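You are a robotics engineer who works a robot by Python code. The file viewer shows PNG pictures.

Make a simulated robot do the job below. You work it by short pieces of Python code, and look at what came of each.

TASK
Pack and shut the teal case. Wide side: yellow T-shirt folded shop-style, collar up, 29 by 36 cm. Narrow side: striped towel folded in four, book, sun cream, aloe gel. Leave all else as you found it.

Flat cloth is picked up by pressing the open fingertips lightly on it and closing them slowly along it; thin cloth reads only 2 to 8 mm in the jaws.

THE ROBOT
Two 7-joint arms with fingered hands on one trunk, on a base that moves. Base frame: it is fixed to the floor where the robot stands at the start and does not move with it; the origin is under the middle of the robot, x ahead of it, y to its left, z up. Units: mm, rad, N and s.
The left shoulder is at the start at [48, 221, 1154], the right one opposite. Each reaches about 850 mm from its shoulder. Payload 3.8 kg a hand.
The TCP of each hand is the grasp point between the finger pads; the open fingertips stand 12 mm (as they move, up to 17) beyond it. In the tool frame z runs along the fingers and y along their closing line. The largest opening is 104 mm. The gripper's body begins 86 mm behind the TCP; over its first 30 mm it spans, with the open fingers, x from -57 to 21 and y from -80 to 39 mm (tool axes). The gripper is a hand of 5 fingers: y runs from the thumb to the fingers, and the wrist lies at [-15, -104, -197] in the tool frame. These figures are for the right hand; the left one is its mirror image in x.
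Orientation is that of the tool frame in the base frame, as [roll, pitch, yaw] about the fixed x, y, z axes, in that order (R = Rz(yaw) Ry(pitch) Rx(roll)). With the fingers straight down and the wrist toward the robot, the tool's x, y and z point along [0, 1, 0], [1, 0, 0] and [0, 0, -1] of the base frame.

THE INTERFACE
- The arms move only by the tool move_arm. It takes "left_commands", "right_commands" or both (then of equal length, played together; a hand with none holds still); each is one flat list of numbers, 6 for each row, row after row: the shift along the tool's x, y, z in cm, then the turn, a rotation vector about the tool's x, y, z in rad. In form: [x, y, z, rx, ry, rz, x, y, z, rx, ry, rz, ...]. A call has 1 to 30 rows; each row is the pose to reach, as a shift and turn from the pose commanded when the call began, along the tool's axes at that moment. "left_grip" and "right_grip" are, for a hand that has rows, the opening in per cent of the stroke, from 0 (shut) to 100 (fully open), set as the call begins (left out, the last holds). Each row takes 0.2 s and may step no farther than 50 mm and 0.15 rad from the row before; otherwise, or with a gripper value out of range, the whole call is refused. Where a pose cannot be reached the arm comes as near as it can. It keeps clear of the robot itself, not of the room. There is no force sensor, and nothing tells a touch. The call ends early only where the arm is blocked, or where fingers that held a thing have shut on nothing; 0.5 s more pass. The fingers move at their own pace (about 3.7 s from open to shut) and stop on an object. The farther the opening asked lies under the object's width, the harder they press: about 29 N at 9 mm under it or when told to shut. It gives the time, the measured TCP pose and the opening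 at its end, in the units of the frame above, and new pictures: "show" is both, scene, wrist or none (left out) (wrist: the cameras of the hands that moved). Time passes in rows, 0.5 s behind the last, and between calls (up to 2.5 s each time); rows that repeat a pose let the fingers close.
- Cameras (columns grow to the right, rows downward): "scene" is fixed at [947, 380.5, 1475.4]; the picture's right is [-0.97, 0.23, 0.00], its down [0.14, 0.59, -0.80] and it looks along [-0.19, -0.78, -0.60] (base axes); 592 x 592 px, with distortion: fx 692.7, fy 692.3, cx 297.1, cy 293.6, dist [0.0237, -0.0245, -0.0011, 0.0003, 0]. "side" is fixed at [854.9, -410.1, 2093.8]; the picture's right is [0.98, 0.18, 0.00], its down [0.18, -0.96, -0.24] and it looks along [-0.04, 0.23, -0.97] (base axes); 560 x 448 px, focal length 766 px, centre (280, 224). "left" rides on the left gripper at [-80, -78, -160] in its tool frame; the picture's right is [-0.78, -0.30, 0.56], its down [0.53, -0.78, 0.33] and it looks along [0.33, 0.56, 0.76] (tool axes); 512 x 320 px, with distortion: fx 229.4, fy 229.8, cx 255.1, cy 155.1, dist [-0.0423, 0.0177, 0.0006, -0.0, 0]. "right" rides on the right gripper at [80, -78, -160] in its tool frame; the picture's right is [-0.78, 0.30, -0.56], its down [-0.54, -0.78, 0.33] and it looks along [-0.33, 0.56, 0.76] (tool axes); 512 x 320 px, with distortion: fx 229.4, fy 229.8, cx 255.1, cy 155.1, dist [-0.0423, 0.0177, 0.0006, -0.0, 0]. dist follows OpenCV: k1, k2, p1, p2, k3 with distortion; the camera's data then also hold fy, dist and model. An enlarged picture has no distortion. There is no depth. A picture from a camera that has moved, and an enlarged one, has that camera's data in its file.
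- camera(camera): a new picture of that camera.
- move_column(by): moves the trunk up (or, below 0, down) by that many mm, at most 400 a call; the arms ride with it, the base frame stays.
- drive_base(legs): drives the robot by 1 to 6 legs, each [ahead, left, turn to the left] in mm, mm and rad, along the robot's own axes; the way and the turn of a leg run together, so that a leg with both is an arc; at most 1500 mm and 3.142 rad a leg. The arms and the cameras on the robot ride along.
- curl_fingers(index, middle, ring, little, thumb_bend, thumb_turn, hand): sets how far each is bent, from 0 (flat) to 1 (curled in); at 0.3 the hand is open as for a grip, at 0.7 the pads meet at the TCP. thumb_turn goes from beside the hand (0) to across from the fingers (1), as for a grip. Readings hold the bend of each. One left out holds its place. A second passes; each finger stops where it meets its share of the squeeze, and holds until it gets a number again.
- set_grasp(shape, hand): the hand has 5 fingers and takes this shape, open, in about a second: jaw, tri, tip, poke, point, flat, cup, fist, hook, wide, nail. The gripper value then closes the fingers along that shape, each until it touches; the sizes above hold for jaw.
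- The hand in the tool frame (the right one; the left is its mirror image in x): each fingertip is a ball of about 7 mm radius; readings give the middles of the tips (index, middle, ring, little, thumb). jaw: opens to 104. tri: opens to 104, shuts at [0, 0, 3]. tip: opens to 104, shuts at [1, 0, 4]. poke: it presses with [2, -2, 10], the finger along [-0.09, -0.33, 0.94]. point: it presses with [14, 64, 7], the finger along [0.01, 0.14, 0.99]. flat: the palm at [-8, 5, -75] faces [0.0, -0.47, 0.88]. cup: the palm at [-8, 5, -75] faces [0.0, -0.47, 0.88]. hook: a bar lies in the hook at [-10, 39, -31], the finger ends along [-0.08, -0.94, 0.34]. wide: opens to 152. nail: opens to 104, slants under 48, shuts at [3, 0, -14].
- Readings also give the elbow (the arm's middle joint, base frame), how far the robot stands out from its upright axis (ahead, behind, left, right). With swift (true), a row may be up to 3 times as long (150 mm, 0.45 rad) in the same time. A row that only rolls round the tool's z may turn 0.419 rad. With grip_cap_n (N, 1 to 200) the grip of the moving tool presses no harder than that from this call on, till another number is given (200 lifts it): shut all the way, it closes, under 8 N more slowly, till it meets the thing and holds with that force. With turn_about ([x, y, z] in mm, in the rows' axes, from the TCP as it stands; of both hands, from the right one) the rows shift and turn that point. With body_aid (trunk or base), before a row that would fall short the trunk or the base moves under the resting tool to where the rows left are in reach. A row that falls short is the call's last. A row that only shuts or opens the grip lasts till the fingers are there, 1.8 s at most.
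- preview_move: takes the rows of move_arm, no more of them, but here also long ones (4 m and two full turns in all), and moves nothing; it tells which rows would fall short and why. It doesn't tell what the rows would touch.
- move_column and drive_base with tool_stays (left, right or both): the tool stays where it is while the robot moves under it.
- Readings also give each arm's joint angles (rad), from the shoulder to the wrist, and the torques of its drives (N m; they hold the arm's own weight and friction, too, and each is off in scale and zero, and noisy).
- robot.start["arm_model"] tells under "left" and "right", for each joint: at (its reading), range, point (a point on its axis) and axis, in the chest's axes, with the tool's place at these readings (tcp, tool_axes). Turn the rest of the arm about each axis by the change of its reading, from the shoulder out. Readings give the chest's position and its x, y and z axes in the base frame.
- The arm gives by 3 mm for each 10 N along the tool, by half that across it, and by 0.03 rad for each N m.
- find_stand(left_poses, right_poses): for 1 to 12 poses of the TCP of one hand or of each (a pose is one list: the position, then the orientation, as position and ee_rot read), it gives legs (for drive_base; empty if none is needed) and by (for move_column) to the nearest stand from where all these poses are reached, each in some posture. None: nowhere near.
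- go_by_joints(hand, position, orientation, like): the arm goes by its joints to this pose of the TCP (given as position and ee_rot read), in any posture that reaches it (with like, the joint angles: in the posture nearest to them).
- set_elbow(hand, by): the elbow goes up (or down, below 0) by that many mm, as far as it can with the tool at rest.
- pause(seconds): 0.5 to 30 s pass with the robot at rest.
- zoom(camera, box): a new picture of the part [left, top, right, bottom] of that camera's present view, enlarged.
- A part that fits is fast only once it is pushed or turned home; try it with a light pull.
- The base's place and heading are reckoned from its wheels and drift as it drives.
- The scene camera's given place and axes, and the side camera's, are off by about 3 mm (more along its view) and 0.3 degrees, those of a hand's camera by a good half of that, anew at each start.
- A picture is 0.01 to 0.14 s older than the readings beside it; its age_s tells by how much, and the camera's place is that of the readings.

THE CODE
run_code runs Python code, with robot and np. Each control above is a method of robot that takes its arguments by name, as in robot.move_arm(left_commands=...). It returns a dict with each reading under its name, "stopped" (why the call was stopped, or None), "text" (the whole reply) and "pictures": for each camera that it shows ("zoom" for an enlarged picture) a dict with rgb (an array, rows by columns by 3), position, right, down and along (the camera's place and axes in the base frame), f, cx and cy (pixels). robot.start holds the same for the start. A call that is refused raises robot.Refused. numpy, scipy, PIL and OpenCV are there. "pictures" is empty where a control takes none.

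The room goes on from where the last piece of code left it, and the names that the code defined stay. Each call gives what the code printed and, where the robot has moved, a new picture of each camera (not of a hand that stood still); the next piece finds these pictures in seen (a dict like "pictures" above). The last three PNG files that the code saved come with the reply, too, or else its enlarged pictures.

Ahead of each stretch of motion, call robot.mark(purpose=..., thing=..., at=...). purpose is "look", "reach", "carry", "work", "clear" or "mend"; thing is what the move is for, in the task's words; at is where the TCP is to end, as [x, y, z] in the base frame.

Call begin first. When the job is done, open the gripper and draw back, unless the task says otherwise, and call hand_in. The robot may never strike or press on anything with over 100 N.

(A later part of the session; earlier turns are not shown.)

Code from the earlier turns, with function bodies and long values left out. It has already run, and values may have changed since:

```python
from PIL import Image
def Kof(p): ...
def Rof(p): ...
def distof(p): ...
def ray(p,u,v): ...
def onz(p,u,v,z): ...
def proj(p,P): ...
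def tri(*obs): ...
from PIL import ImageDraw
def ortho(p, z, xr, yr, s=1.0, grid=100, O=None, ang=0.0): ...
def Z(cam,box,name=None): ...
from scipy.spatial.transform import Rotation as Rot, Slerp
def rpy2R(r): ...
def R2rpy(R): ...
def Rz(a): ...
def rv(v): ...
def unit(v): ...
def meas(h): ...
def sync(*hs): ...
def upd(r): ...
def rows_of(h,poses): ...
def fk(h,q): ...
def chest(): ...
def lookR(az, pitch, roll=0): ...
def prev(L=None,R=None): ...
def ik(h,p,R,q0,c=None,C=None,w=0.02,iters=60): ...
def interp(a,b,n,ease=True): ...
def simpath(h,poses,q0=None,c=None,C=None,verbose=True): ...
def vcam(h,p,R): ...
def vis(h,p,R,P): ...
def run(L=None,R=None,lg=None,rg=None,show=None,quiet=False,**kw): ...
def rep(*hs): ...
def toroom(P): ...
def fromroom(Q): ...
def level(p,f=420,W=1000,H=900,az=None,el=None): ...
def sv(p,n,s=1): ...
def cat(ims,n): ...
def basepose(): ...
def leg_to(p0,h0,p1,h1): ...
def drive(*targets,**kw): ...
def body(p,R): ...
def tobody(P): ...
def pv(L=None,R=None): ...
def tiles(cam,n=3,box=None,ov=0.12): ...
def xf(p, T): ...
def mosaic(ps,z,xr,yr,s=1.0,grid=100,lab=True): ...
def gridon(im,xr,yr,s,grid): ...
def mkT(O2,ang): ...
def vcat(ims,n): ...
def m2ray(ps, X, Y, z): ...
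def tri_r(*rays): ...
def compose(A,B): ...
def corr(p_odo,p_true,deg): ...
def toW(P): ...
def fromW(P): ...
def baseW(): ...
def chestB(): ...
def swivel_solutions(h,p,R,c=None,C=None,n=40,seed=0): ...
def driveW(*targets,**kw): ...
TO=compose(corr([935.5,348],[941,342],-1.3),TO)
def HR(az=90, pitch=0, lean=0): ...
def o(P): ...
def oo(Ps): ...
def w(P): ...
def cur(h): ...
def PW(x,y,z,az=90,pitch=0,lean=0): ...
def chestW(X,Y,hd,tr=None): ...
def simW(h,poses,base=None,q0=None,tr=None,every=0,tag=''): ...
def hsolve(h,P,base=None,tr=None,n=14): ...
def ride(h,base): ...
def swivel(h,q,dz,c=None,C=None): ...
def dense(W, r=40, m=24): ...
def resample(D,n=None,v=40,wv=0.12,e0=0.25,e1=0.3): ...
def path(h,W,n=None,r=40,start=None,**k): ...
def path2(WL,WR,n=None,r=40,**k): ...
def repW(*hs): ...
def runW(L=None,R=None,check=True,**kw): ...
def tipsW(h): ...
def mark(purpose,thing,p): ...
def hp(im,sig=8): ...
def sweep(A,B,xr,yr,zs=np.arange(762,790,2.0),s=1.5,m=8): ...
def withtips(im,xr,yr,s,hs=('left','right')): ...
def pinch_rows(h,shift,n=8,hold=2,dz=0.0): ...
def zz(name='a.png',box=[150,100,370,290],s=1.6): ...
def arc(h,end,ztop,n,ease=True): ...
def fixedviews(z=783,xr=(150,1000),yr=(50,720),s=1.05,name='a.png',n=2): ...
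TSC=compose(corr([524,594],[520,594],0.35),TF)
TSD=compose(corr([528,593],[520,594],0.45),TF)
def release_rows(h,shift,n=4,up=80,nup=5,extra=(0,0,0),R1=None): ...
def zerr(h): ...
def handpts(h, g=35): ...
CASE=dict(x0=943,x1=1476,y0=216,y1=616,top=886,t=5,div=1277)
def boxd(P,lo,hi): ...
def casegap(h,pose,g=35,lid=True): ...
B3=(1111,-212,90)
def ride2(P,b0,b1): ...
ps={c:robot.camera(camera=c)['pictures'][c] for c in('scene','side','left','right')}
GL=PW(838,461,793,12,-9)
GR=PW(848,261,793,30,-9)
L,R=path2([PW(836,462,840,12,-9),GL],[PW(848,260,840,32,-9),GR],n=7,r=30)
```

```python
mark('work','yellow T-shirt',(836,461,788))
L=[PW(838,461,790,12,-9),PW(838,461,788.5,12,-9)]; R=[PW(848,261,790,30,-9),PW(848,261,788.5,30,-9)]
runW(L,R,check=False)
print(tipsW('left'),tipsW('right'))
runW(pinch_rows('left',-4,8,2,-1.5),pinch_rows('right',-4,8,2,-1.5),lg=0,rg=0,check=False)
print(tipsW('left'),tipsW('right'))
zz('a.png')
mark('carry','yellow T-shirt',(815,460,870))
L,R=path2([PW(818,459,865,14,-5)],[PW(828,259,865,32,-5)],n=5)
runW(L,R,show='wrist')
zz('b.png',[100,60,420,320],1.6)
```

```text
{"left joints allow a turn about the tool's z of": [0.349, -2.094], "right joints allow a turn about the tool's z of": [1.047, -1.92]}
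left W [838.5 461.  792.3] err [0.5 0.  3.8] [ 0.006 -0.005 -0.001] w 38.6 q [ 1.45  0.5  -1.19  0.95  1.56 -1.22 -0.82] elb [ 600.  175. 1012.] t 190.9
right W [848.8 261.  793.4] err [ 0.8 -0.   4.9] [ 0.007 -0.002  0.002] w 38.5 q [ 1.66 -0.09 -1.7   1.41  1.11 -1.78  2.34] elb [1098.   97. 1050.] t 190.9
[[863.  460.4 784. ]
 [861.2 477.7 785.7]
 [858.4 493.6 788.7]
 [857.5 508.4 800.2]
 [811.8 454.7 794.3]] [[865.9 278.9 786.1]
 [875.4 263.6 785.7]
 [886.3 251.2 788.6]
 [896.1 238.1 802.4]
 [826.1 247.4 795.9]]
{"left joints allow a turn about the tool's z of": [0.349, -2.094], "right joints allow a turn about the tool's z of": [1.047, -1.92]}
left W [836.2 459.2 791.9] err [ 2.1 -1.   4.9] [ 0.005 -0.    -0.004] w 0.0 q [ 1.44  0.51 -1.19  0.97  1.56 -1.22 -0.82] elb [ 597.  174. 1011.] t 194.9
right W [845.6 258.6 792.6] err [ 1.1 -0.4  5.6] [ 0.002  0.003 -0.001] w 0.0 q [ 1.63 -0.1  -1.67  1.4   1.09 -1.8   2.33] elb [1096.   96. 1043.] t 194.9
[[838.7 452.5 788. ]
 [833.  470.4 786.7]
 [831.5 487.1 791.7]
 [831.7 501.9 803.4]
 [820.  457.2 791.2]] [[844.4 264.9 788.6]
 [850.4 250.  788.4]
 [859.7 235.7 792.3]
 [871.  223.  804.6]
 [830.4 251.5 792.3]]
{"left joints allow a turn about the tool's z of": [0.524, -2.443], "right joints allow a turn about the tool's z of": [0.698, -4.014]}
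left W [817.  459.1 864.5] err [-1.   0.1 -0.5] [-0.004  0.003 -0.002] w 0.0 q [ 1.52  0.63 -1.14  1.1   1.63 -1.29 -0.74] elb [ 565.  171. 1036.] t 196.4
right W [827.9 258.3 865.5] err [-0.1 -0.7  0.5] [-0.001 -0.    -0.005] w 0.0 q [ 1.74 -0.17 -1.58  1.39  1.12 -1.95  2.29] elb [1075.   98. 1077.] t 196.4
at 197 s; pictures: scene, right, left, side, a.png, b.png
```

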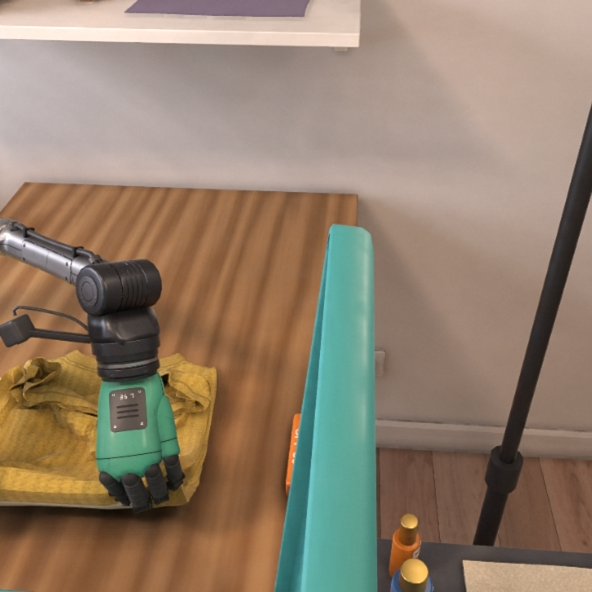

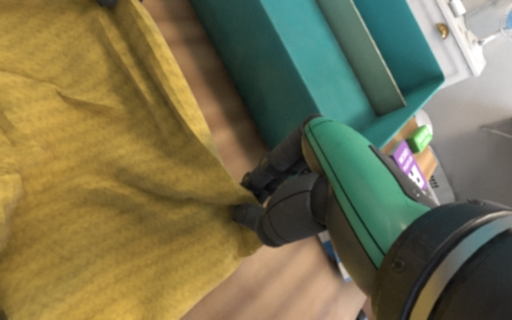

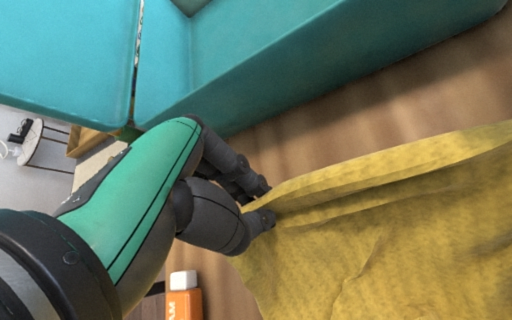

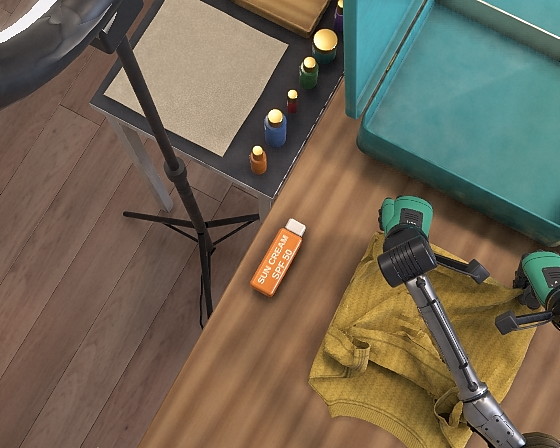

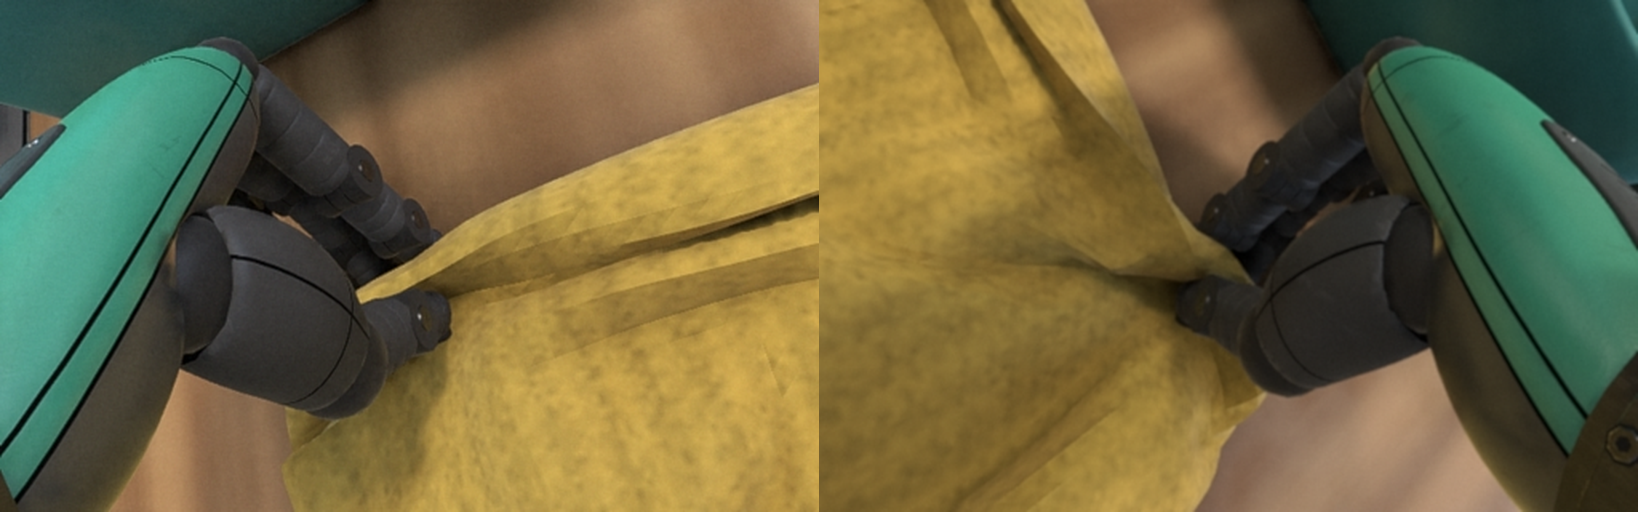

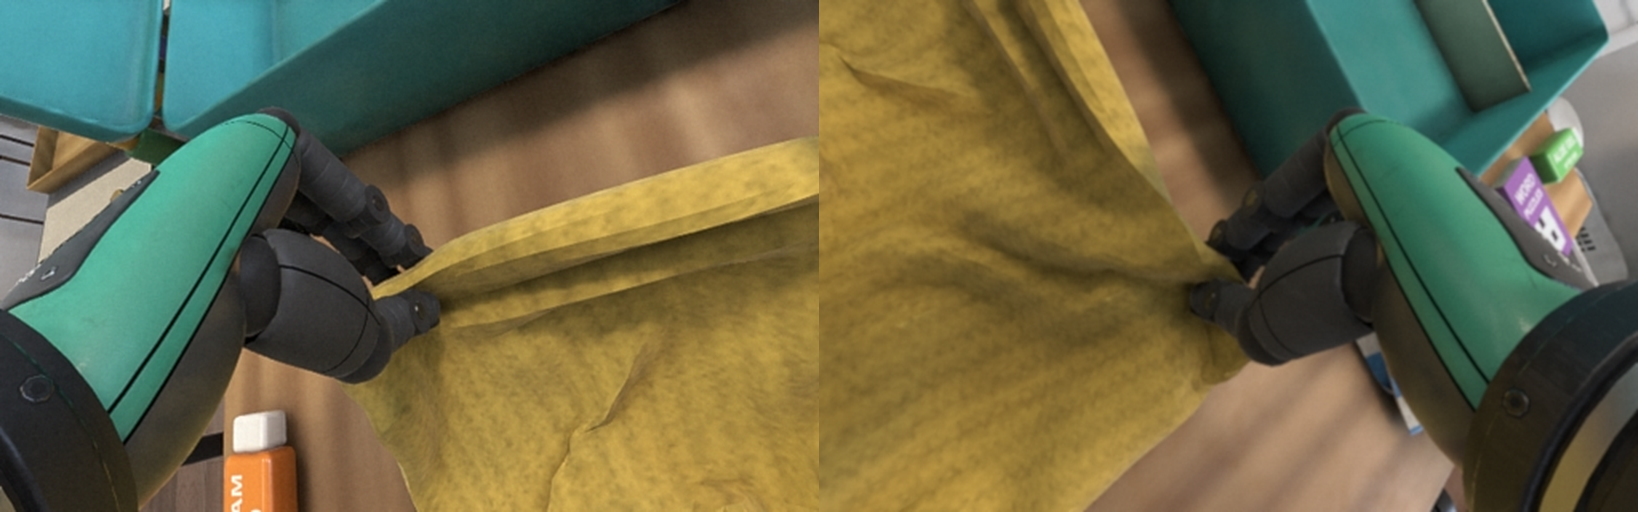

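```python
def pair(c,ang,sp,z,azL,azR,pitch):
    d=np.array([np.cos(np.radians(ang)),np.sin(np.radians(ang))])*sp/2
    return PW(c[0]-d[0],c[1]-d[1],z,azL,pitch),PW(c[0]+d[0],c[1]+d[1],z,azR,pitch)
K=[pair((795,356),-87,200,1000,16,36,3),pair((775,352),-84,200,1130,20,42,12),pair((785,356),-68,200,1225,34,58,17),pair((810,368),-45,200,1262,54,80,20),pair((833,379),-23,200,1275,73,100,20),pair((850,386),-4,200,1275,88,116,20)]
WL=[k[0] for k in K]; WR=[k[1] for k in K]
def sync2(WL,WR,v=35,wv=0.10,r=60,n=None):
    # both hands through their waypoints on one common clock
    from scipy.interpolate import PchipInterpolator as PI
    from scipy.spatial.transform import RotationSpline
    A=[cur('left')]+list(WL); B=[cur('right')]+list(WR)
    seg=[max(np.linalg.norm(A[i+1][0]-A[i][0])/v,np.linalg.norm(B[i+1][0]-B[i][0])/v,Rot.from_matrix(A[i+1][1]@A[i][1].T).magnitude()/wv,Rot.from_matrix(B[i+1][1]@B[i][1].T).magnitude()/wv,1e-3) for i in range(len(A)-1)]
    T=np.r_[0,np.cumsum(seg)]; N=n or int(np.ceil(T[-1]))+2
    u=np.arange(1,N+1)/N; e=min(0.45,1.6/N)
    vel=lambda x: np.minimum(1,np.minimum(x/e+0.25,(1-x)/e+0.25))
    xs=np.linspace(0,1,2001); cs=np.r_[0,np.cumsum(vel((xs[1:]+xs[:-1])/2))]; t=np.interp(u,xs,cs/cs[-1])*T[-1]
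    out=[]
    for S in(A,B):
        P=PI(T,np.array([s[0] for s in S]))(t); R0=S[0][1]
        V=PI(T,np.array([Rot.from_matrix(s[1]@R0.T).as_rotvec() for s in S]))(t)
        out.append([(P[i],rv(V[i])@R0) for i in range(N)])
    return out
L,R=sync2(WL,WR)
print(len(L),[round(np.linalg.norm(a[0]-b[0])) for a,b in zip(L,R)])
sl=simW('left',L,every=4); sr=simW('right',R,every=4)
def handgap(Lp,Rp,gl=0,gr=0):
    A=handpts('left',gl);B=handpts('right',gr); PA=Lp[0]+A[:,:3]@Lp[1].T; PB=Rp[0]+B[:,:3]@Rp[1].T
    return (np.linalg.norm(PA[:,None]-PB[None],axis=2)-A[:,3][:,None]-B[:,3][None]).min()
print([round(handgap(a,b)) for a,b in zip(L,R)])
print(pv(oo(L),oo(R)))
```

```text
23 [200, 200, 200, 200, 200, 200, 200, 200, 200, 199, 199, 200, 200, 200, 200, 200, 200, 199, 200, 200, 200, 200, 200]
 left 3 tcp [794. 456. 979.] q [ 1.63  0.73 -1.04  1.17  1.72 -1.39 -0.69] err 0.0 elb [ 538.  164. 1070.] wr [ 684.  441. 1173.]
 left 7 tcp [ 768.  452. 1109.] q [ 1.8   0.76 -0.94  1.11  1.8  -1.49 -0.62] err 0.0 elb [ 529.  160. 1112.] wr [ 632.  421. 1284.]
 left 11 tcp [ 747.  448. 1228.] q [ 2.01  0.78 -0.93  1.11  1.69 -1.48 -0.32] err 0.0 elb [ 523.  148. 1158.] wr [ 609.  370. 1386.]
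 left 15 tcp [ 739.  438. 1263.] q [ 2.09  0.86 -0.99  1.33  1.48 -1.42  0.09] err 0.0 elb [ 502.  132. 1168.] wr [ 631.  312. 1412.]
 left 19 tcp [ 741.  415. 1275.] q [ 2.19  0.86 -1.08  1.51  1.23 -1.55  0.53] err 0.0 elb [ 502.  125. 1185.] wr [ 684.  259. 1425.]
 left 22 tcp [ 750.  393. 1275.] q [ 2.24  0.81 -1.14  1.6   1.11 -1.71  0.79] err 0.0 elb [ 512.  126. 1199.] wr [ 729.  228. 1425.]
 right 3 tcp [803. 257. 979.] q [ 2.1  -0.3  -1.6   1.27  1.37 -1.98  2.2 ] err 0.0 elb [1036.   81. 1174.] wr [ 722.  181. 1174.]
 right 7 tcp [ 786.  253. 1109.] q [ 2.49 -0.37 -1.62  1.12  1.54 -1.98  1.96] err 7.9 elb [1005.   30. 1258.] wr [ 699.  147. 1284.]
 right 11 tcp [ 826.  264. 1228.] q [ 2.65 -0.18 -1.54  1.19  1.45 -1.85  1.55] err 7.9 elb [1.054e+03 1.000e+00 1.305e+03] wr [ 758.  121. 1386.]
 right 15 tcp [ 882.  298. 1263.] q [ 2.58  0.15 -1.48  1.41  1.38 -1.56  1.22] err 7.9 elb [1.151e+03 1.000e+00 1.301e+03] wr [ 870.  133. 1412.]
 right 19 tcp [ 929.  345. 1275.] q [ 2.42  0.33 -1.39  1.36  1.46 -1.28  0.73] err 7.9 elb [1208.   13. 1264.] wr [ 979.  186. 1425.]
 right 22 tcp [ 950.  379. 1275.] q [ 2.31  0.33 -1.31  1.18  1.61 -1.19  0.32] err 7.9 elb [1212.   29. 1240.] wr [1036.  237. 1425.]
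[28, 31, 33, 36, 38, 41, 44, 46, 48, 48, 49, 51, 52, 52, 52, 52, 52, 51, 51, 50, 50, 49, 48]
True
at 197 s; pictures: scene, side
```

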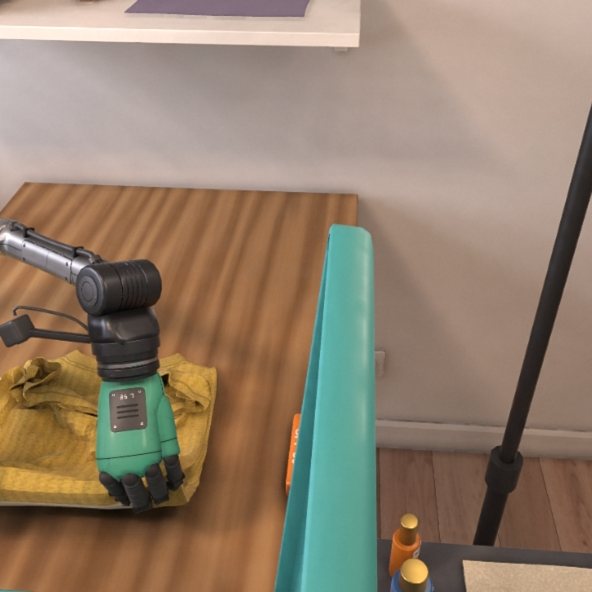

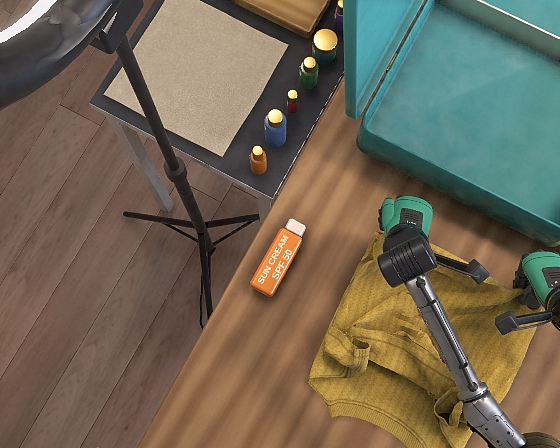

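```python
print(xf(seen['scene'],TSC)['position'],xf(seen['side'],TSD)['position'])
K=[pair((803,357),-87,200,1000,16,36,3),pair((795,356),-83,200,1130,22,44,12),pair((800,358),-72,200,1215,31,55,16)]
L,R=sync2([k[0] for k in K],[k[1] for k in K],v=32)
sl=simW('left',L,every=4); sr=simW('right',R,every=4)
mark('carry','yellow T-shirt',(850,386,1275))
r=runW(L,R,show='wrist')
```

```text
[1261.19950446  666.4483108  1475.4       ] [ 476.56198814  512.6749171  2093.8       ]
 left 3 tcp [803. 457. 960.] q [ 1.61  0.71 -1.06  1.16  1.7  -1.37 -0.69] err 0.3 elb [ 545.  167. 1064.] wr [ 697.  444. 1157.]
 left 7 tcp [ 790.  456. 1068.] q [ 1.75  0.73 -0.97  1.14  1.77 -1.44 -0.61] err 0.3 elb [ 537.  164. 1098.] wr [ 661.  429. 1249.]
 left 11 tcp [ 776.  454. 1175.] q [ 1.92  0.73 -0.93  1.08  1.75 -1.48 -0.47] err 0.3 elb [ 537.  160. 1139.] wr [ 635.  402. 1340.]
 left 13 tcp [ 769.  453. 1215.] q [ 2.    0.72 -0.93  1.05  1.71 -1.48 -0.39] err 0.3 elb [ 539.  157. 1157.] wr [ 629.  386. 1376.]
 right 3 tcp [811. 257. 960.] q [ 2.04 -0.27 -1.6   1.31  1.33 -1.98  2.23] err 0.0 elb [1046.   87. 1158.] wr [ 732.  185. 1157.]
 right 7 tcp [ 807.  257. 1068.] q [ 2.37 -0.31 -1.62  1.21  1.49 -1.98  2.04] err 0.2 elb [1026.   50. 1237.] wr [ 716.  162. 1250.]
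 right 11 tcp [ 816.  259. 1175.] q [ 2.57 -0.27 -1.56  1.15  1.46 -1.95  1.74] err 0.2 elb [1031.   17. 1283.] wr [ 729.  136. 1340.]
 right 13 tcp [ 831.  263. 1215.] q [ 2.61 -0.19 -1.53  1.18  1.44 -1.91  1.61] err 0.2 elb [1051.    8. 1298.] wr [ 754.  128. 1376.]
{"left joints allow a turn about the tool's z of": [0.524, -2.443], "right joints allow a turn about the tool's z of": [0.175, -2.618]}
left W [ 769.2  453.4 1214.8] err [ 0.1  0.3 -0.2] [-0.002 -0.     0.005] w 0.0 q [ 1.98  0.7  -0.9   1.05  1.69 -1.49 -0.38] elb [ 541.  157. 1155.] t 200.1
right W [ 830.3  262.3 1215.3] err [-0.6 -0.6  0.3] [0.002 0.001 0.001] w 0.0 q [ 2.64 -0.19 -1.55  1.18  1.47 -1.89  1.61] elb [1051.    4. 1302.] t 200.1
at 201 s; pictures: scene, right, left, side
```

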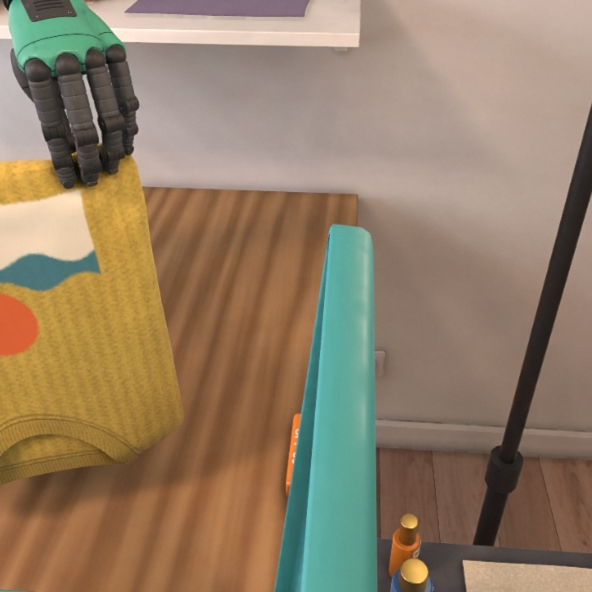

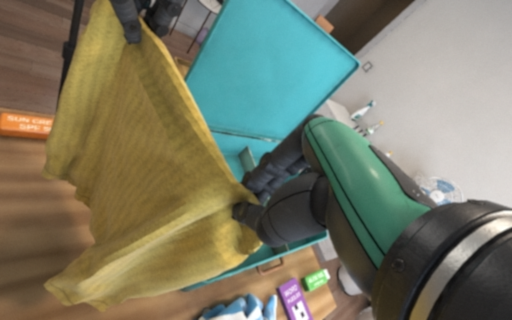

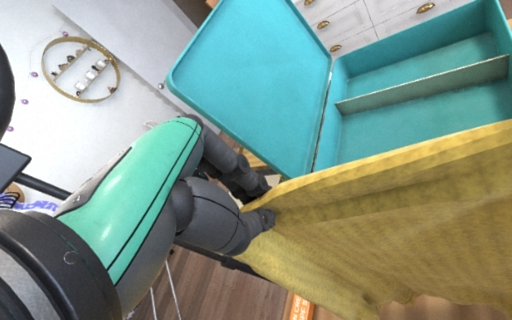

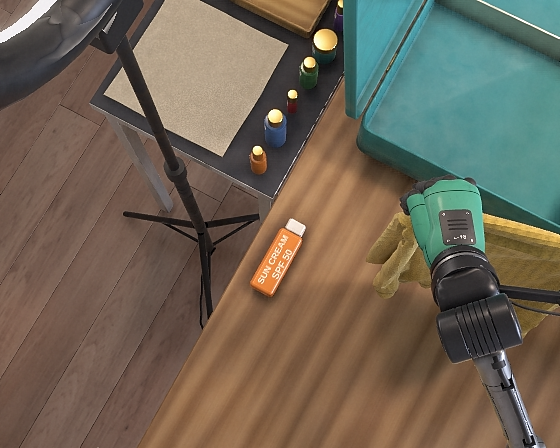

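```python
za=Z('right',[0,0,320,320]); zb=Z('side',[340,160,560,380]); zc=Z('scene',[0,130,370,500]); zd=Z('left',[212,120,512,320])
cat([za,zb],'a.png'); cat([zc,zd],'b.png')
print(za['rgb'].shape,zb['rgb'].shape,zc['rgb'].shape,zd['rgb'].shape)
```

```text
(320, 512, 3) (448, 560, 3) (592, 592, 3) (320, 512, 3)
at 202 s; pictures: a.png, b.png
```

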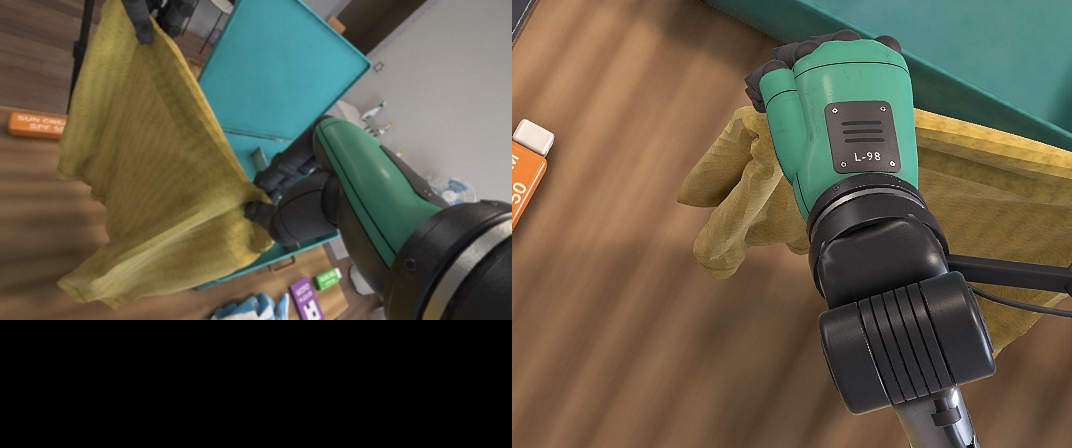

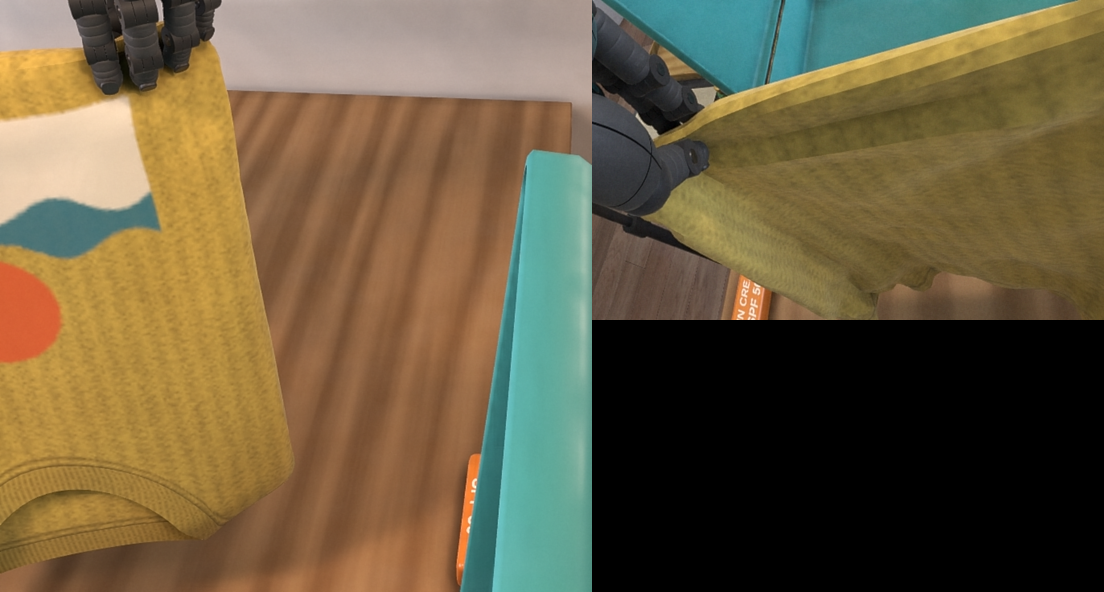

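```python
repW(); print(baseW())
K=[pair((812,368),-48,200,1258,50,75,19),pair((833,379),-24,200,1275,72,98,20),pair((850,386),-4,200,1275,88,114,20)]
L,R=sync2([k[0] for k in K],[k[1] for k in K],v=28,wv=0.09)
print(len(L),[round(np.linalg.norm(a[0]-b[0])) for a,b in zip(L,R)])
sl=simW('left',L,every=4); sr=simW('right',R,every=4)
print([round(handgap(a,b)) for a,b in zip(L,R)])
b,hd=baseW(); b0=(b[0],b[1],hd)
for P in(L[-1],R[-1]):
    q=ride2(P,b0,B3); print(q[0].round(), np.degrees(np.arctan2(q[1][1,1],q[1][0,1])).round(1))
print(B3)
p=robot.camera(camera='right')['pictures']['right']; s_=robot.camera(camera='side')['pictures']['side']
pr=xf(p,TO)
for z in(860,880,900,930): print(z,[onz(pr,u,v,z).round() for u,v in((47,283),(70,305),(105,308),(95,243),(47,172))])
```

```text
left W [ 769.2  453.4 1214.8] err [ 0.1  0.3 -0.2] [-0.002 -0.     0.005] w 0.0 q [ 1.98  0.7  -0.9   1.05  1.69 -1.49 -0.38] elb [ 541.  157. 1155.] t 200.1
right W [ 830.3  262.3 1215.3] err [-0.6 -0.6  0.3] [0.002 0.001 0.001] w 0.0 q [ 2.64 -0.19 -1.55  1.18  1.47 -1.89  1.61] elb [1051.    4. 1302.] t 200.1
(array([ 862.53759314, -218.56257402]), np.float64(77.89539331554754))
14 [199, 199, 200, 200, 200, 199, 199, 199, 199, 200, 200, 200, 200, 200]
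 left 3 tcp [ 747.  445. 1252.] q [ 2.04  0.8  -0.93  1.21  1.56 -1.44 -0.09] err 0.1 elb [ 517.  143. 1164.] wr [ 624.  339. 1406.]
 left 7 tcp [ 742.  430. 1272.] q [ 2.12  0.84 -1.    1.4   1.35 -1.47  0.28] err 0.1 elb [ 505.  132. 1175.] wr [ 655.  290. 1422.]
 left 11 tcp [ 745.  406. 1275.] q [ 2.19  0.84 -1.08  1.56  1.15 -1.62  0.65] err 0.1 elb [ 507.  128. 1188.] wr [ 704.  245. 1424.]
 left 13 tcp [ 750.  393. 1275.] q [ 2.22  0.81 -1.11  1.6   1.09 -1.72  0.78] err 0.1 elb [ 514.  129. 1196.] wr [ 729.  228. 1425.]
 right 3 tcp [ 870.  287. 1252.] q [ 2.62  0.04 -1.51  1.34  1.4  -1.69  1.36] err 0.0 elb [1.118e+03 1.000e+00 1.308e+03] wr [ 831.  129. 1406.]
 right 7 tcp [ 908.  319. 1272.] q [ 2.52  0.25 -1.45  1.41  1.4  -1.44  1.03] err 0.0 elb [1181.    4. 1288.] wr [ 920.  154. 1422.]
 right 11 tcp [ 939.  360. 1275.] q [ 2.38  0.34 -1.37  1.3   1.51 -1.23  0.59] err 0.0 elb [1212.   18. 1254.] wr [1002.  206. 1425.]
 right 13 tcp [ 950.  379. 1275.] q [ 2.32  0.33 -1.32  1.19  1.59 -1.19  0.36] err 0.0 elb [1211.   27. 1242.] wr [1031.  234. 1425.]
[50, 48, 48, 47, 48, 47, 47, 48, 48, 48, 47, 45, 43, 43]
[ 873.  362. 1275.] 100.1
[1071.  391. 1275.] 126.1
(1111, -212, 90)
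860 [array([721., 296., 860.]), array([748., 257., 860.]), array([792., 237., 860.]), array([783., 343., 860.]), array([715., 486., 860.])]
880 [array([720., 293., 880.]), array([746., 255., 880.]), array([788., 236., 880.]), array([779., 337., 880.]), array([714., 474., 880.])]
900 [array([719., 289., 900.]), array([743., 253., 900.]), array([784., 235., 900.]), array([776., 332., 900.]), array([713., 463., 900.])]
930 [array([717., 284., 930.]), array([740., 250., 930.]), array([778., 233., 930.]), array([770., 324., 930.]), array([712., 446., 930.])]
at 202 s; pictures: none, as the robot has not moved
```

```python
mark('carry','yellow T-shirt',(873,362,1275))
K=[pair((814,366),-50,200,1258,48,73,19),pair((838,374),-30,200,1275,65,91,20),pair((862,378),-14,200,1275,78,102,20)]
L,R=sync2([k[0] for k in K],[k[1] for k in K],v=28,wv=0.09)
print([round(handgap(a,b)) for a,b in zip(L,R)])
r=runW(L,R)
r=driveW(B3)
repW()
```

```text
[51, 49, 48, 48, 47, 47, 47, 47, 46, 43, 39, 37]
{"left joints allow a turn about the tool's z of": [1.745, -1.92], "right joints allow a turn about the tool's z of": [1.571, -1.396]}
left W [ 764.6  402.3 1273.9] err [-0.4  0.1 -1.1] [0.001 0.002 0.004] w 0.0 q [ 2.19  0.81 -1.09  1.56  1.18 -1.6   0.65] elb [ 513.  129. 1192.] t 204.9
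right W [ 959.1  353.5 1275.3] err [ 0.1 -0.3  0.3] [0.005 0.001 0.002] w 0.0 q [ 2.39  0.39 -1.38  1.37  1.46 -1.27  0.68] elb [1224.   10. 1257.] t 204.9
legs [[32.784, -246.844, 0.211]]
stopped None baseW [1115. -207.] 89.7 t 207.6
left W [ 889.8  378.6 1274. ] err [0. 0. 0.] [0. 0. 0.] w 0.0 q [ 2.19  0.81 -1.09  1.56  1.18 -1.6   0.65] elb [ 698.   60. 1192.] t 207.6
right W [1090.4  370.4 1274.9] err [0. 0. 0.] [0. 0. 0.] w 0.0 q [ 2.39  0.39 -1.38  1.37  1.46 -1.28  0.68] elb [1418.   88. 1257.] t 207.6
at 208 s; pictures: scene, right, left, side
```

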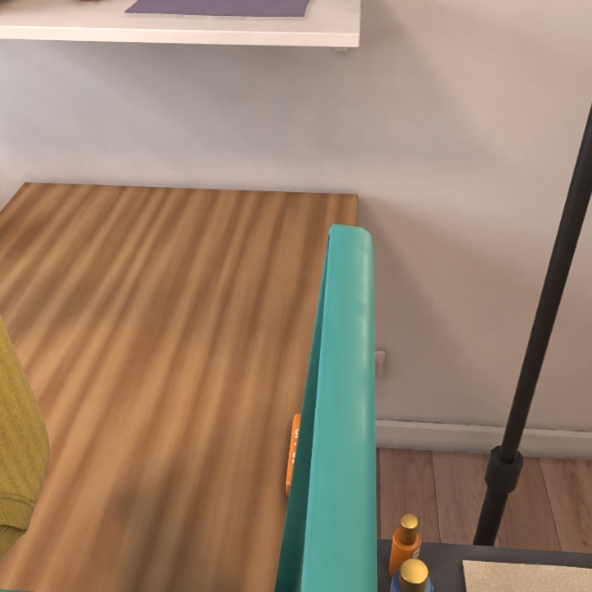

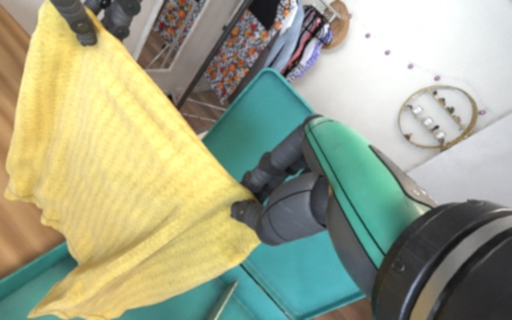

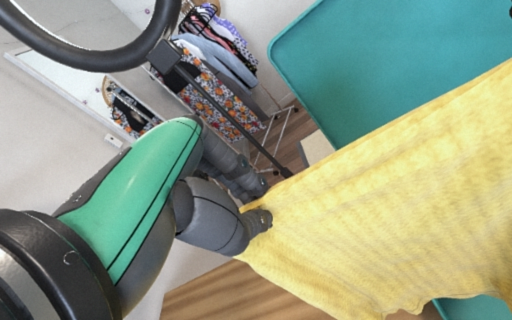

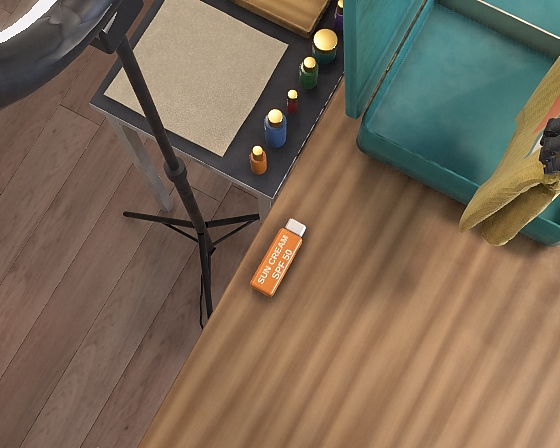

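```python
def wire(p,segs,s=2,col=(255,0,0)):
    im=Image.fromarray(p['rgb']).resize((p['rgb'].shape[1]*s,p['rgb'].shape[0]*s),Image.LANCZOS); d=ImageDraw.Draw(im)
    o=np.array(p['position']); al=np.array(p['along'])
    for a,b in segs:
        P=np.linspace(a,b,40); P=P[((P-o)@al)/np.linalg.norm(P-o,axis=1)>0.45]
        if len(P)<2: continue
        uv=(proj(p,P)+0.5)*s
        for q in uv: d.ellipse([q[0]-1,q[1]-1,q[0]+1,q[1]+1],fill=col)
    return im
def casesegs(c=None,fl=783):
    c=c or CASE; x0,x1,y0,y1,t=c['x0'],c['x1'],c['y0'],c['y1'],c['top']; dv=c['div']; dt=c.get('dtop',860)
    S=[((x0,y0,t),(x1,y0,t)),((x1,y0,t),(x1,y1,t)),((x1,y1,t),(x0,y1,t)),((x0,y1,t),(x0,y0,t)),((dv,y0+5,dt),(dv,y1-5,dt)),((dv,y0+5,fl),(dv,y1-5,fl)),((dv,y1-5,fl),(dv,y1-5,dt)),((x0+5,y1-5,fl),(x1-5,y1-5,fl)),((x0+5,y0+5,fl),(x0+5,y1-5,fl))]
    return S
pr=xf(robot.camera(camera='right')['pictures']['right'],TO); pl=xf(robot.camera(camera='left')['pictures']['left'],TO); psd=xf(robot.camera(camera='side')['pictures']['side'],TSD)
wire(pr,casesegs(),3).save('a.png'); wire(pl,casesegs(),2).save('b.png'); wire(psd,casesegs(),2).save('c.png')
```

```text
at 209 s; pictures: a.png, b.png, c.png
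```

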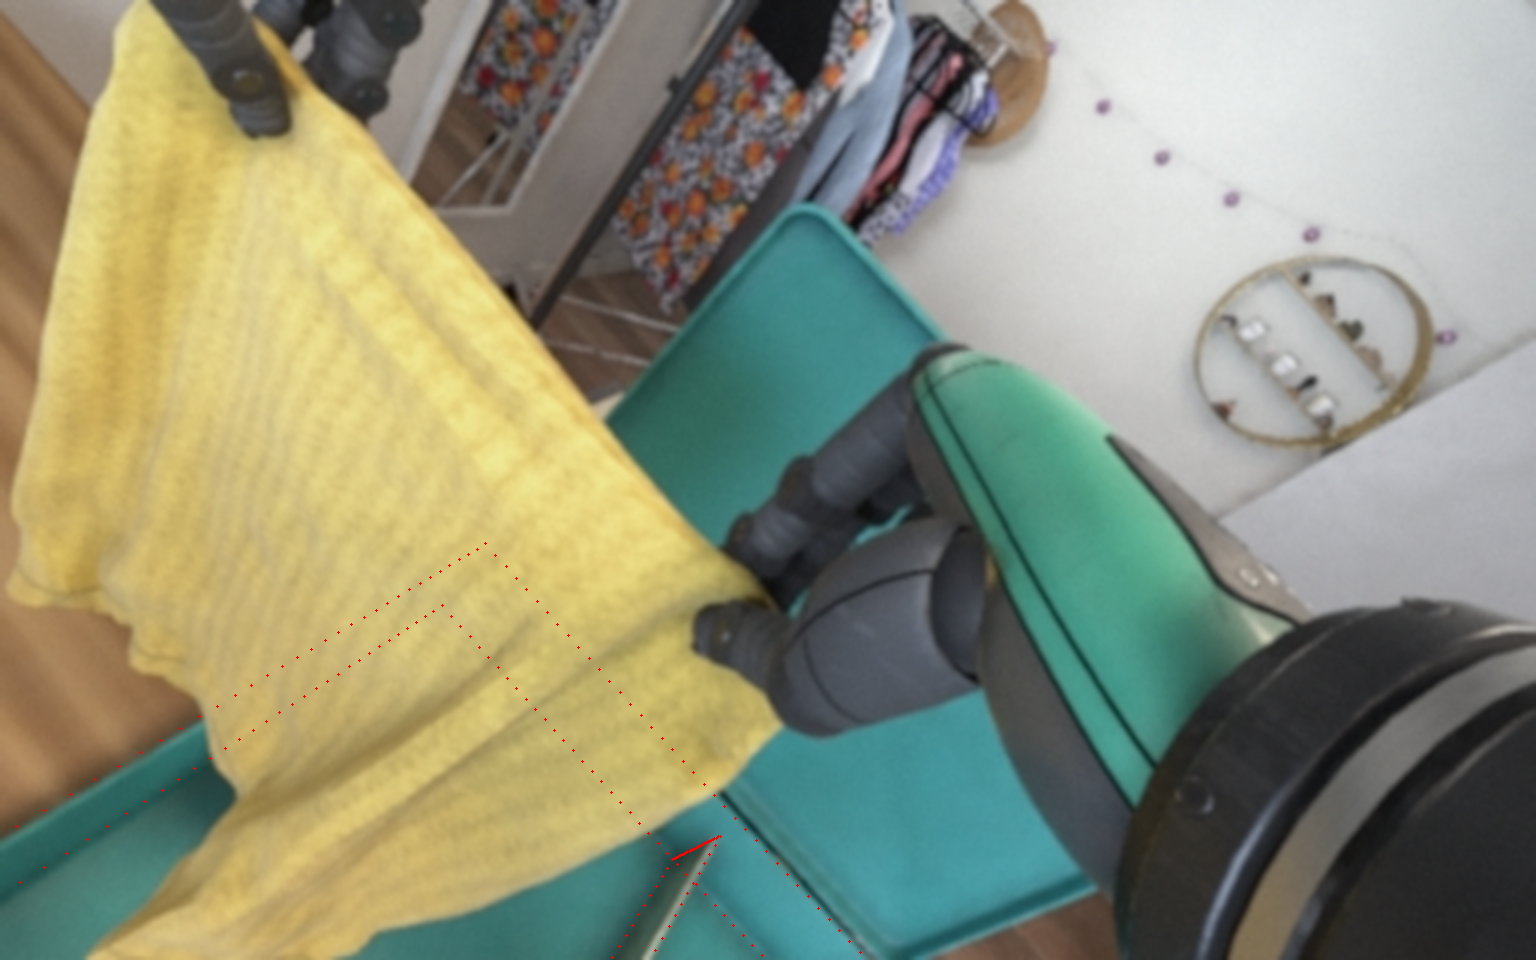

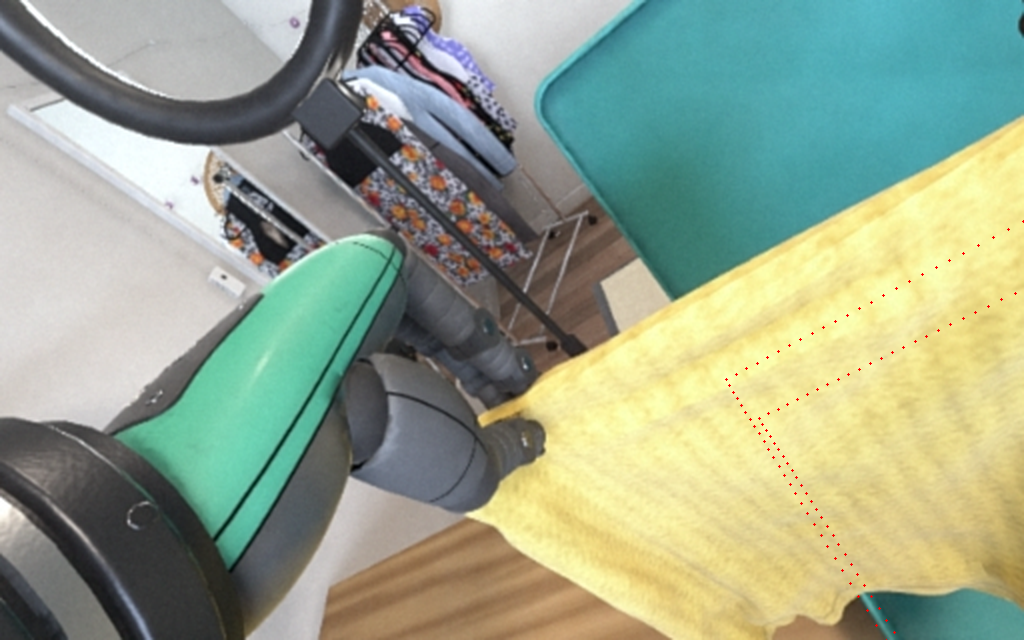

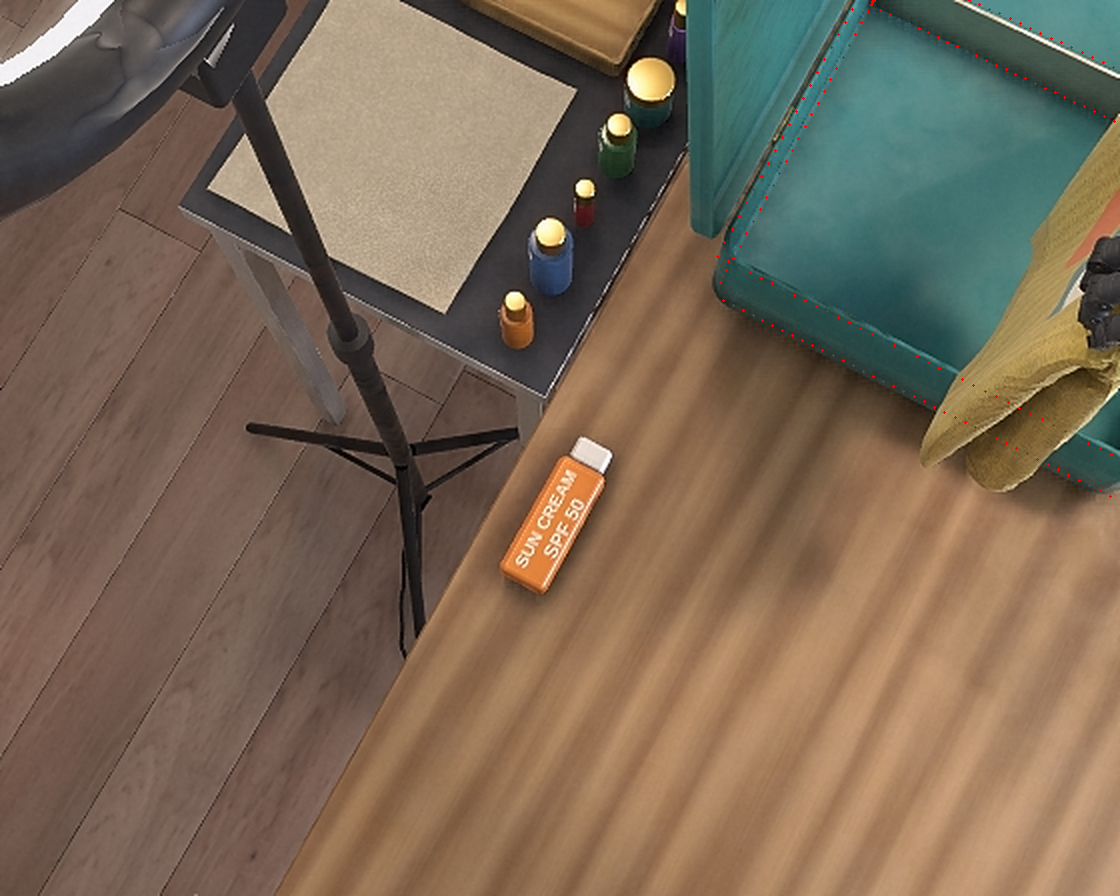

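```python
zl=xf(Z('left',[230,0,358,80]),TO); zr=xf(Z('right',[205,50,333,130]),TO)
zs=xf(Z('side',[300,0,440,140]),TSD); zc2=xf(Z('scene',[260,200,420,360]),TSC)
cat([zl,zr],'a.png'); cat([zs,zc2],'b.png')
zcw=xf(zc,TSC)
# packet plane when the scene zoom was taken
n=np.array([np.cos(np.radians(18)),np.sin(np.radians(18)),0]); p0=np.array([800,358,1215.])
for uv in((212,540),(292,470),(218,50),(0,52),(0,570)):
    o_,d=ray(zcw,*uv); print(uv,(o_+d*((p0-o_)@n)/(d@n)).round())
```

```text
(212, 540) [772. 444. 850.]
(292, 470) [753. 503. 906.]
(218, 50) [ 755.  496. 1221.]
(0, 52) [ 787.  398. 1232.]
(0, 570) [815. 312. 860.]
at 209 s; pictures: a.png, b.png
```

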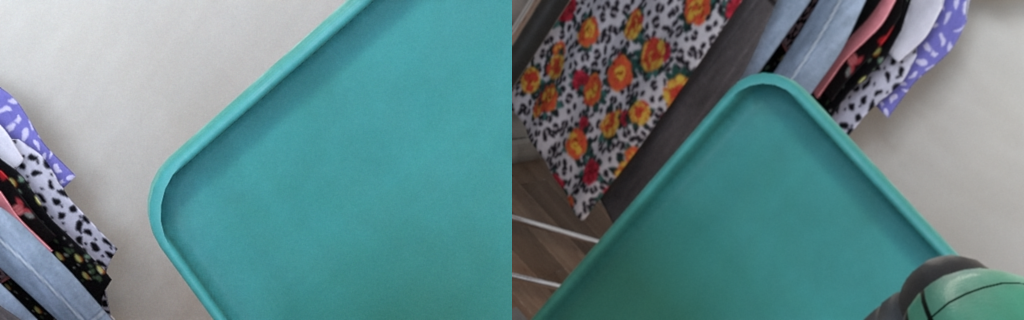

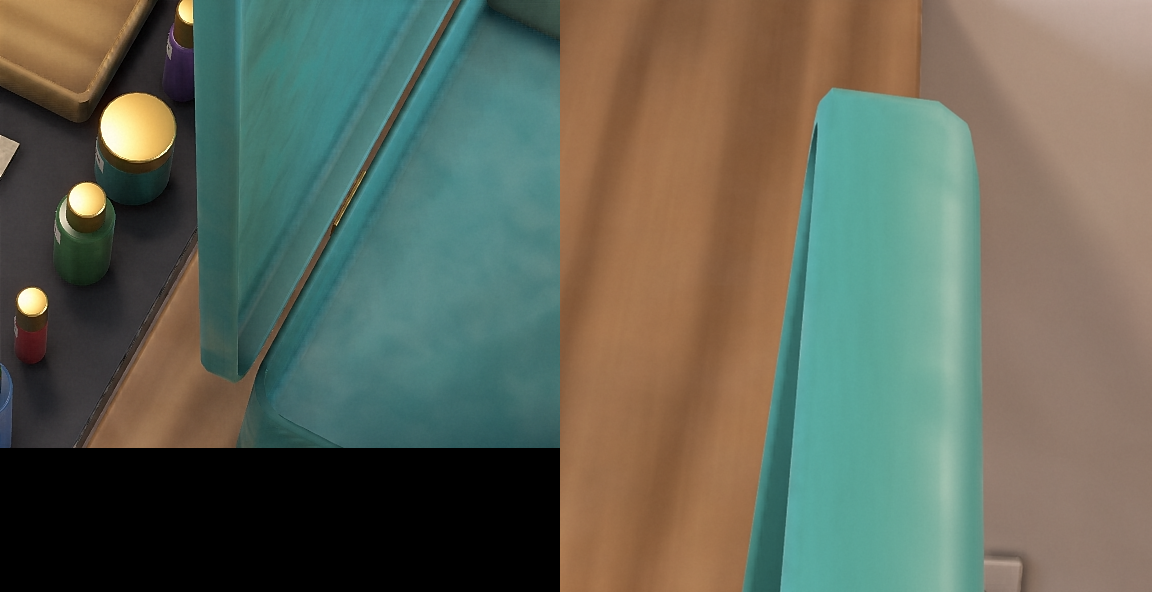

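```python
print(tri((zl,157,196),(zr,255,79),(zc2,262,105)))
print(tri((zl,157,196),(zr,255,79)))
DL=PW(1011,596,1140,88,26); DR=PW(1211,586,1140,112,26)
K=[(PW(960,420,1275,89,21),PW(1160,411,1275,113,21)),(PW(1011,500,1262,88,23),PW(1211,490,1262,112,23)),(PW(1011,560,1215,88,25),PW(1211,550,1215,112,25)),(DL,DR)]
L,R=sync2([k[0] for k in K],[k[1] for k in K],v=24,wv=0.09)
print(len(L),[round(handgap(a,b)) for a,b in zip(L,R)])
sl=simW('left',L,every=4); sr=simW('right',R,every=4)
print(pv(oo(L),oo(R)))
```

```text
(array([ 957.1,  660.4, 1284.7]), [0.8, 3.9, 3.2])
(array([ 955.8,  675.7, 1279.2]), [1.6, 1.6])
17 [37, 37, 38, 38, 38, 38, 38, 38, 38, 39, 39, 40, 40, 40, 40, 41, 41]
 left 3 tcp [ 955.  415. 1275.] q [ 2.2   0.63 -1.14  1.42  1.11 -1.55  0.69] err 0.1 elb [ 746.   90. 1205.] wr [ 937.  248. 1422.]
 left 7 tcp [1008.  483. 1266.] q [ 2.19  0.4  -1.2   1.12  1.03 -1.39  0.64] err 0.1 elb [ 809.  117. 1212.] wr [ 987.  312. 1408.]
 left 11 tcp [1011.  553. 1224.] q [ 2.11  0.28 -1.24  0.88  0.97 -1.18  0.57] err 0.1 elb [ 841.  133. 1194.] wr [ 990.  376. 1359.]
 left 15 tcp [1011.  593. 1152.] q [ 1.99  0.27 -1.28  0.84  0.91 -1.02  0.61] err 0.1 elb [ 845.  145. 1160.] wr [ 990.  413. 1284.]
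 left 16 tcp [1011.  596. 1140.] q [ 1.97  0.28 -1.29  0.85  0.9  -1.    0.62] err 0.2 elb [ 843.  146. 1154.] wr [ 990.  416. 1271.]
 right 3 tcp [1155.  407. 1275.] q [ 2.35  0.49 -1.38  1.32  1.48 -1.24  0.53] err 0.1 elb [1450.   86. 1242.] wr [1235.  258. 1422.]
 right 7 tcp [1208.  474. 1266.] q [ 2.28  0.48 -1.38  1.1   1.49 -1.15  0.32] err 0.1 elb [1447.   97. 1226.] wr [1286.  320. 1408.]
 right 11 tcp [1211.  543. 1224.] q [ 2.17  0.36 -1.38  0.86  1.48 -0.99  0.17] err 0.1 elb [1415.  121. 1204.] wr [1291.  384. 1359.]
 right 15 tcp [1211.  583. 1152.] q [ 2.04  0.34 -1.41  0.81  1.46 -0.83  0.12] err 0.1 elb [1408.  135. 1170.] wr [1292.  421. 1284.]
 right 16 tcp [1211.  586. 1140.] q [ 2.02  0.35 -1.41  0.82  1.45 -0.81  0.13] err 0.2 elb [1410.  136. 1164.] wr [1292.  424. 1271.]
True
at 209 s; pictures: scene, side
```

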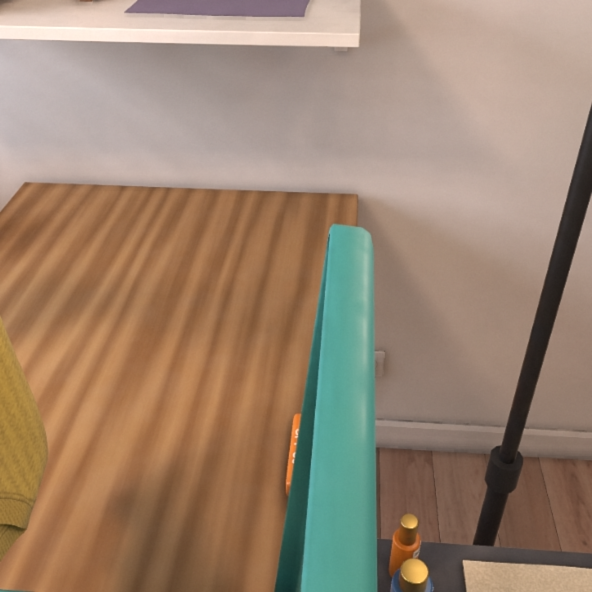

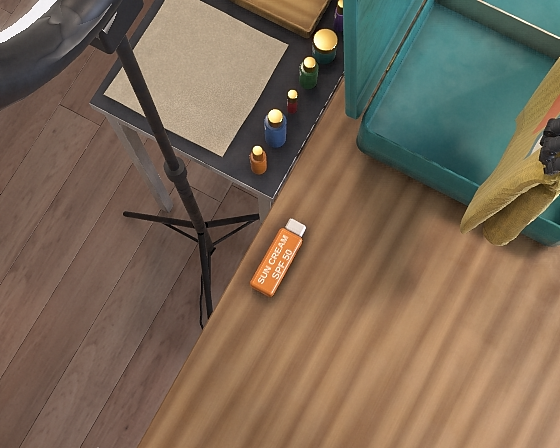

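```python
mark('carry','yellow T-shirt',(1111,505,1255))
K=[(PW(960,420,1275,89,21),PW(1160,411,1275,113,21)),(PW(1013,510,1258,88,23),PW(1213,500,1258,112,23))]
L,R=sync2([k[0] for k in K],[k[1] for k in K],v=22,wv=0.09)
r=runW(L,R,show='wrist')
zs=xf(Z('side',[340,0,560,230]),TSD); wire(zs,casesegs(),2).save('a.png')
pr=xf(r['pictures']['right'],TO); pl=xf(r['pictures']['left'],TO)
cat([wire(pl,casesegs(),2),wire(pr,casesegs(),2)],'b.png')
```

```text
{"left joints allow a turn about the tool's z of": [0.873, -0.873], "right joints allow a turn about the tool's z of": [1.222, -0.524]}
left W [1012.   509.7 1258.9] err [-1.  -0.3  0.9] [ 0.    -0.003 -0.002] w 0.0 q [ 2.17  0.32 -1.2   0.99  1.   -1.33  0.6 ] elb [ 826.  123. 1210.] t 212.3
right W [1211.9  500.  1258.9] err [-1.1 -0.   0.9] [-0.003 -0.002 -0.001] w 0.0 q [ 2.25  0.43 -1.36  0.98  1.49 -1.12  0.23] elb [1429.  106. 1221.] t 212.3
at 213 s; pictures: scene, right, left, side, a.png
```

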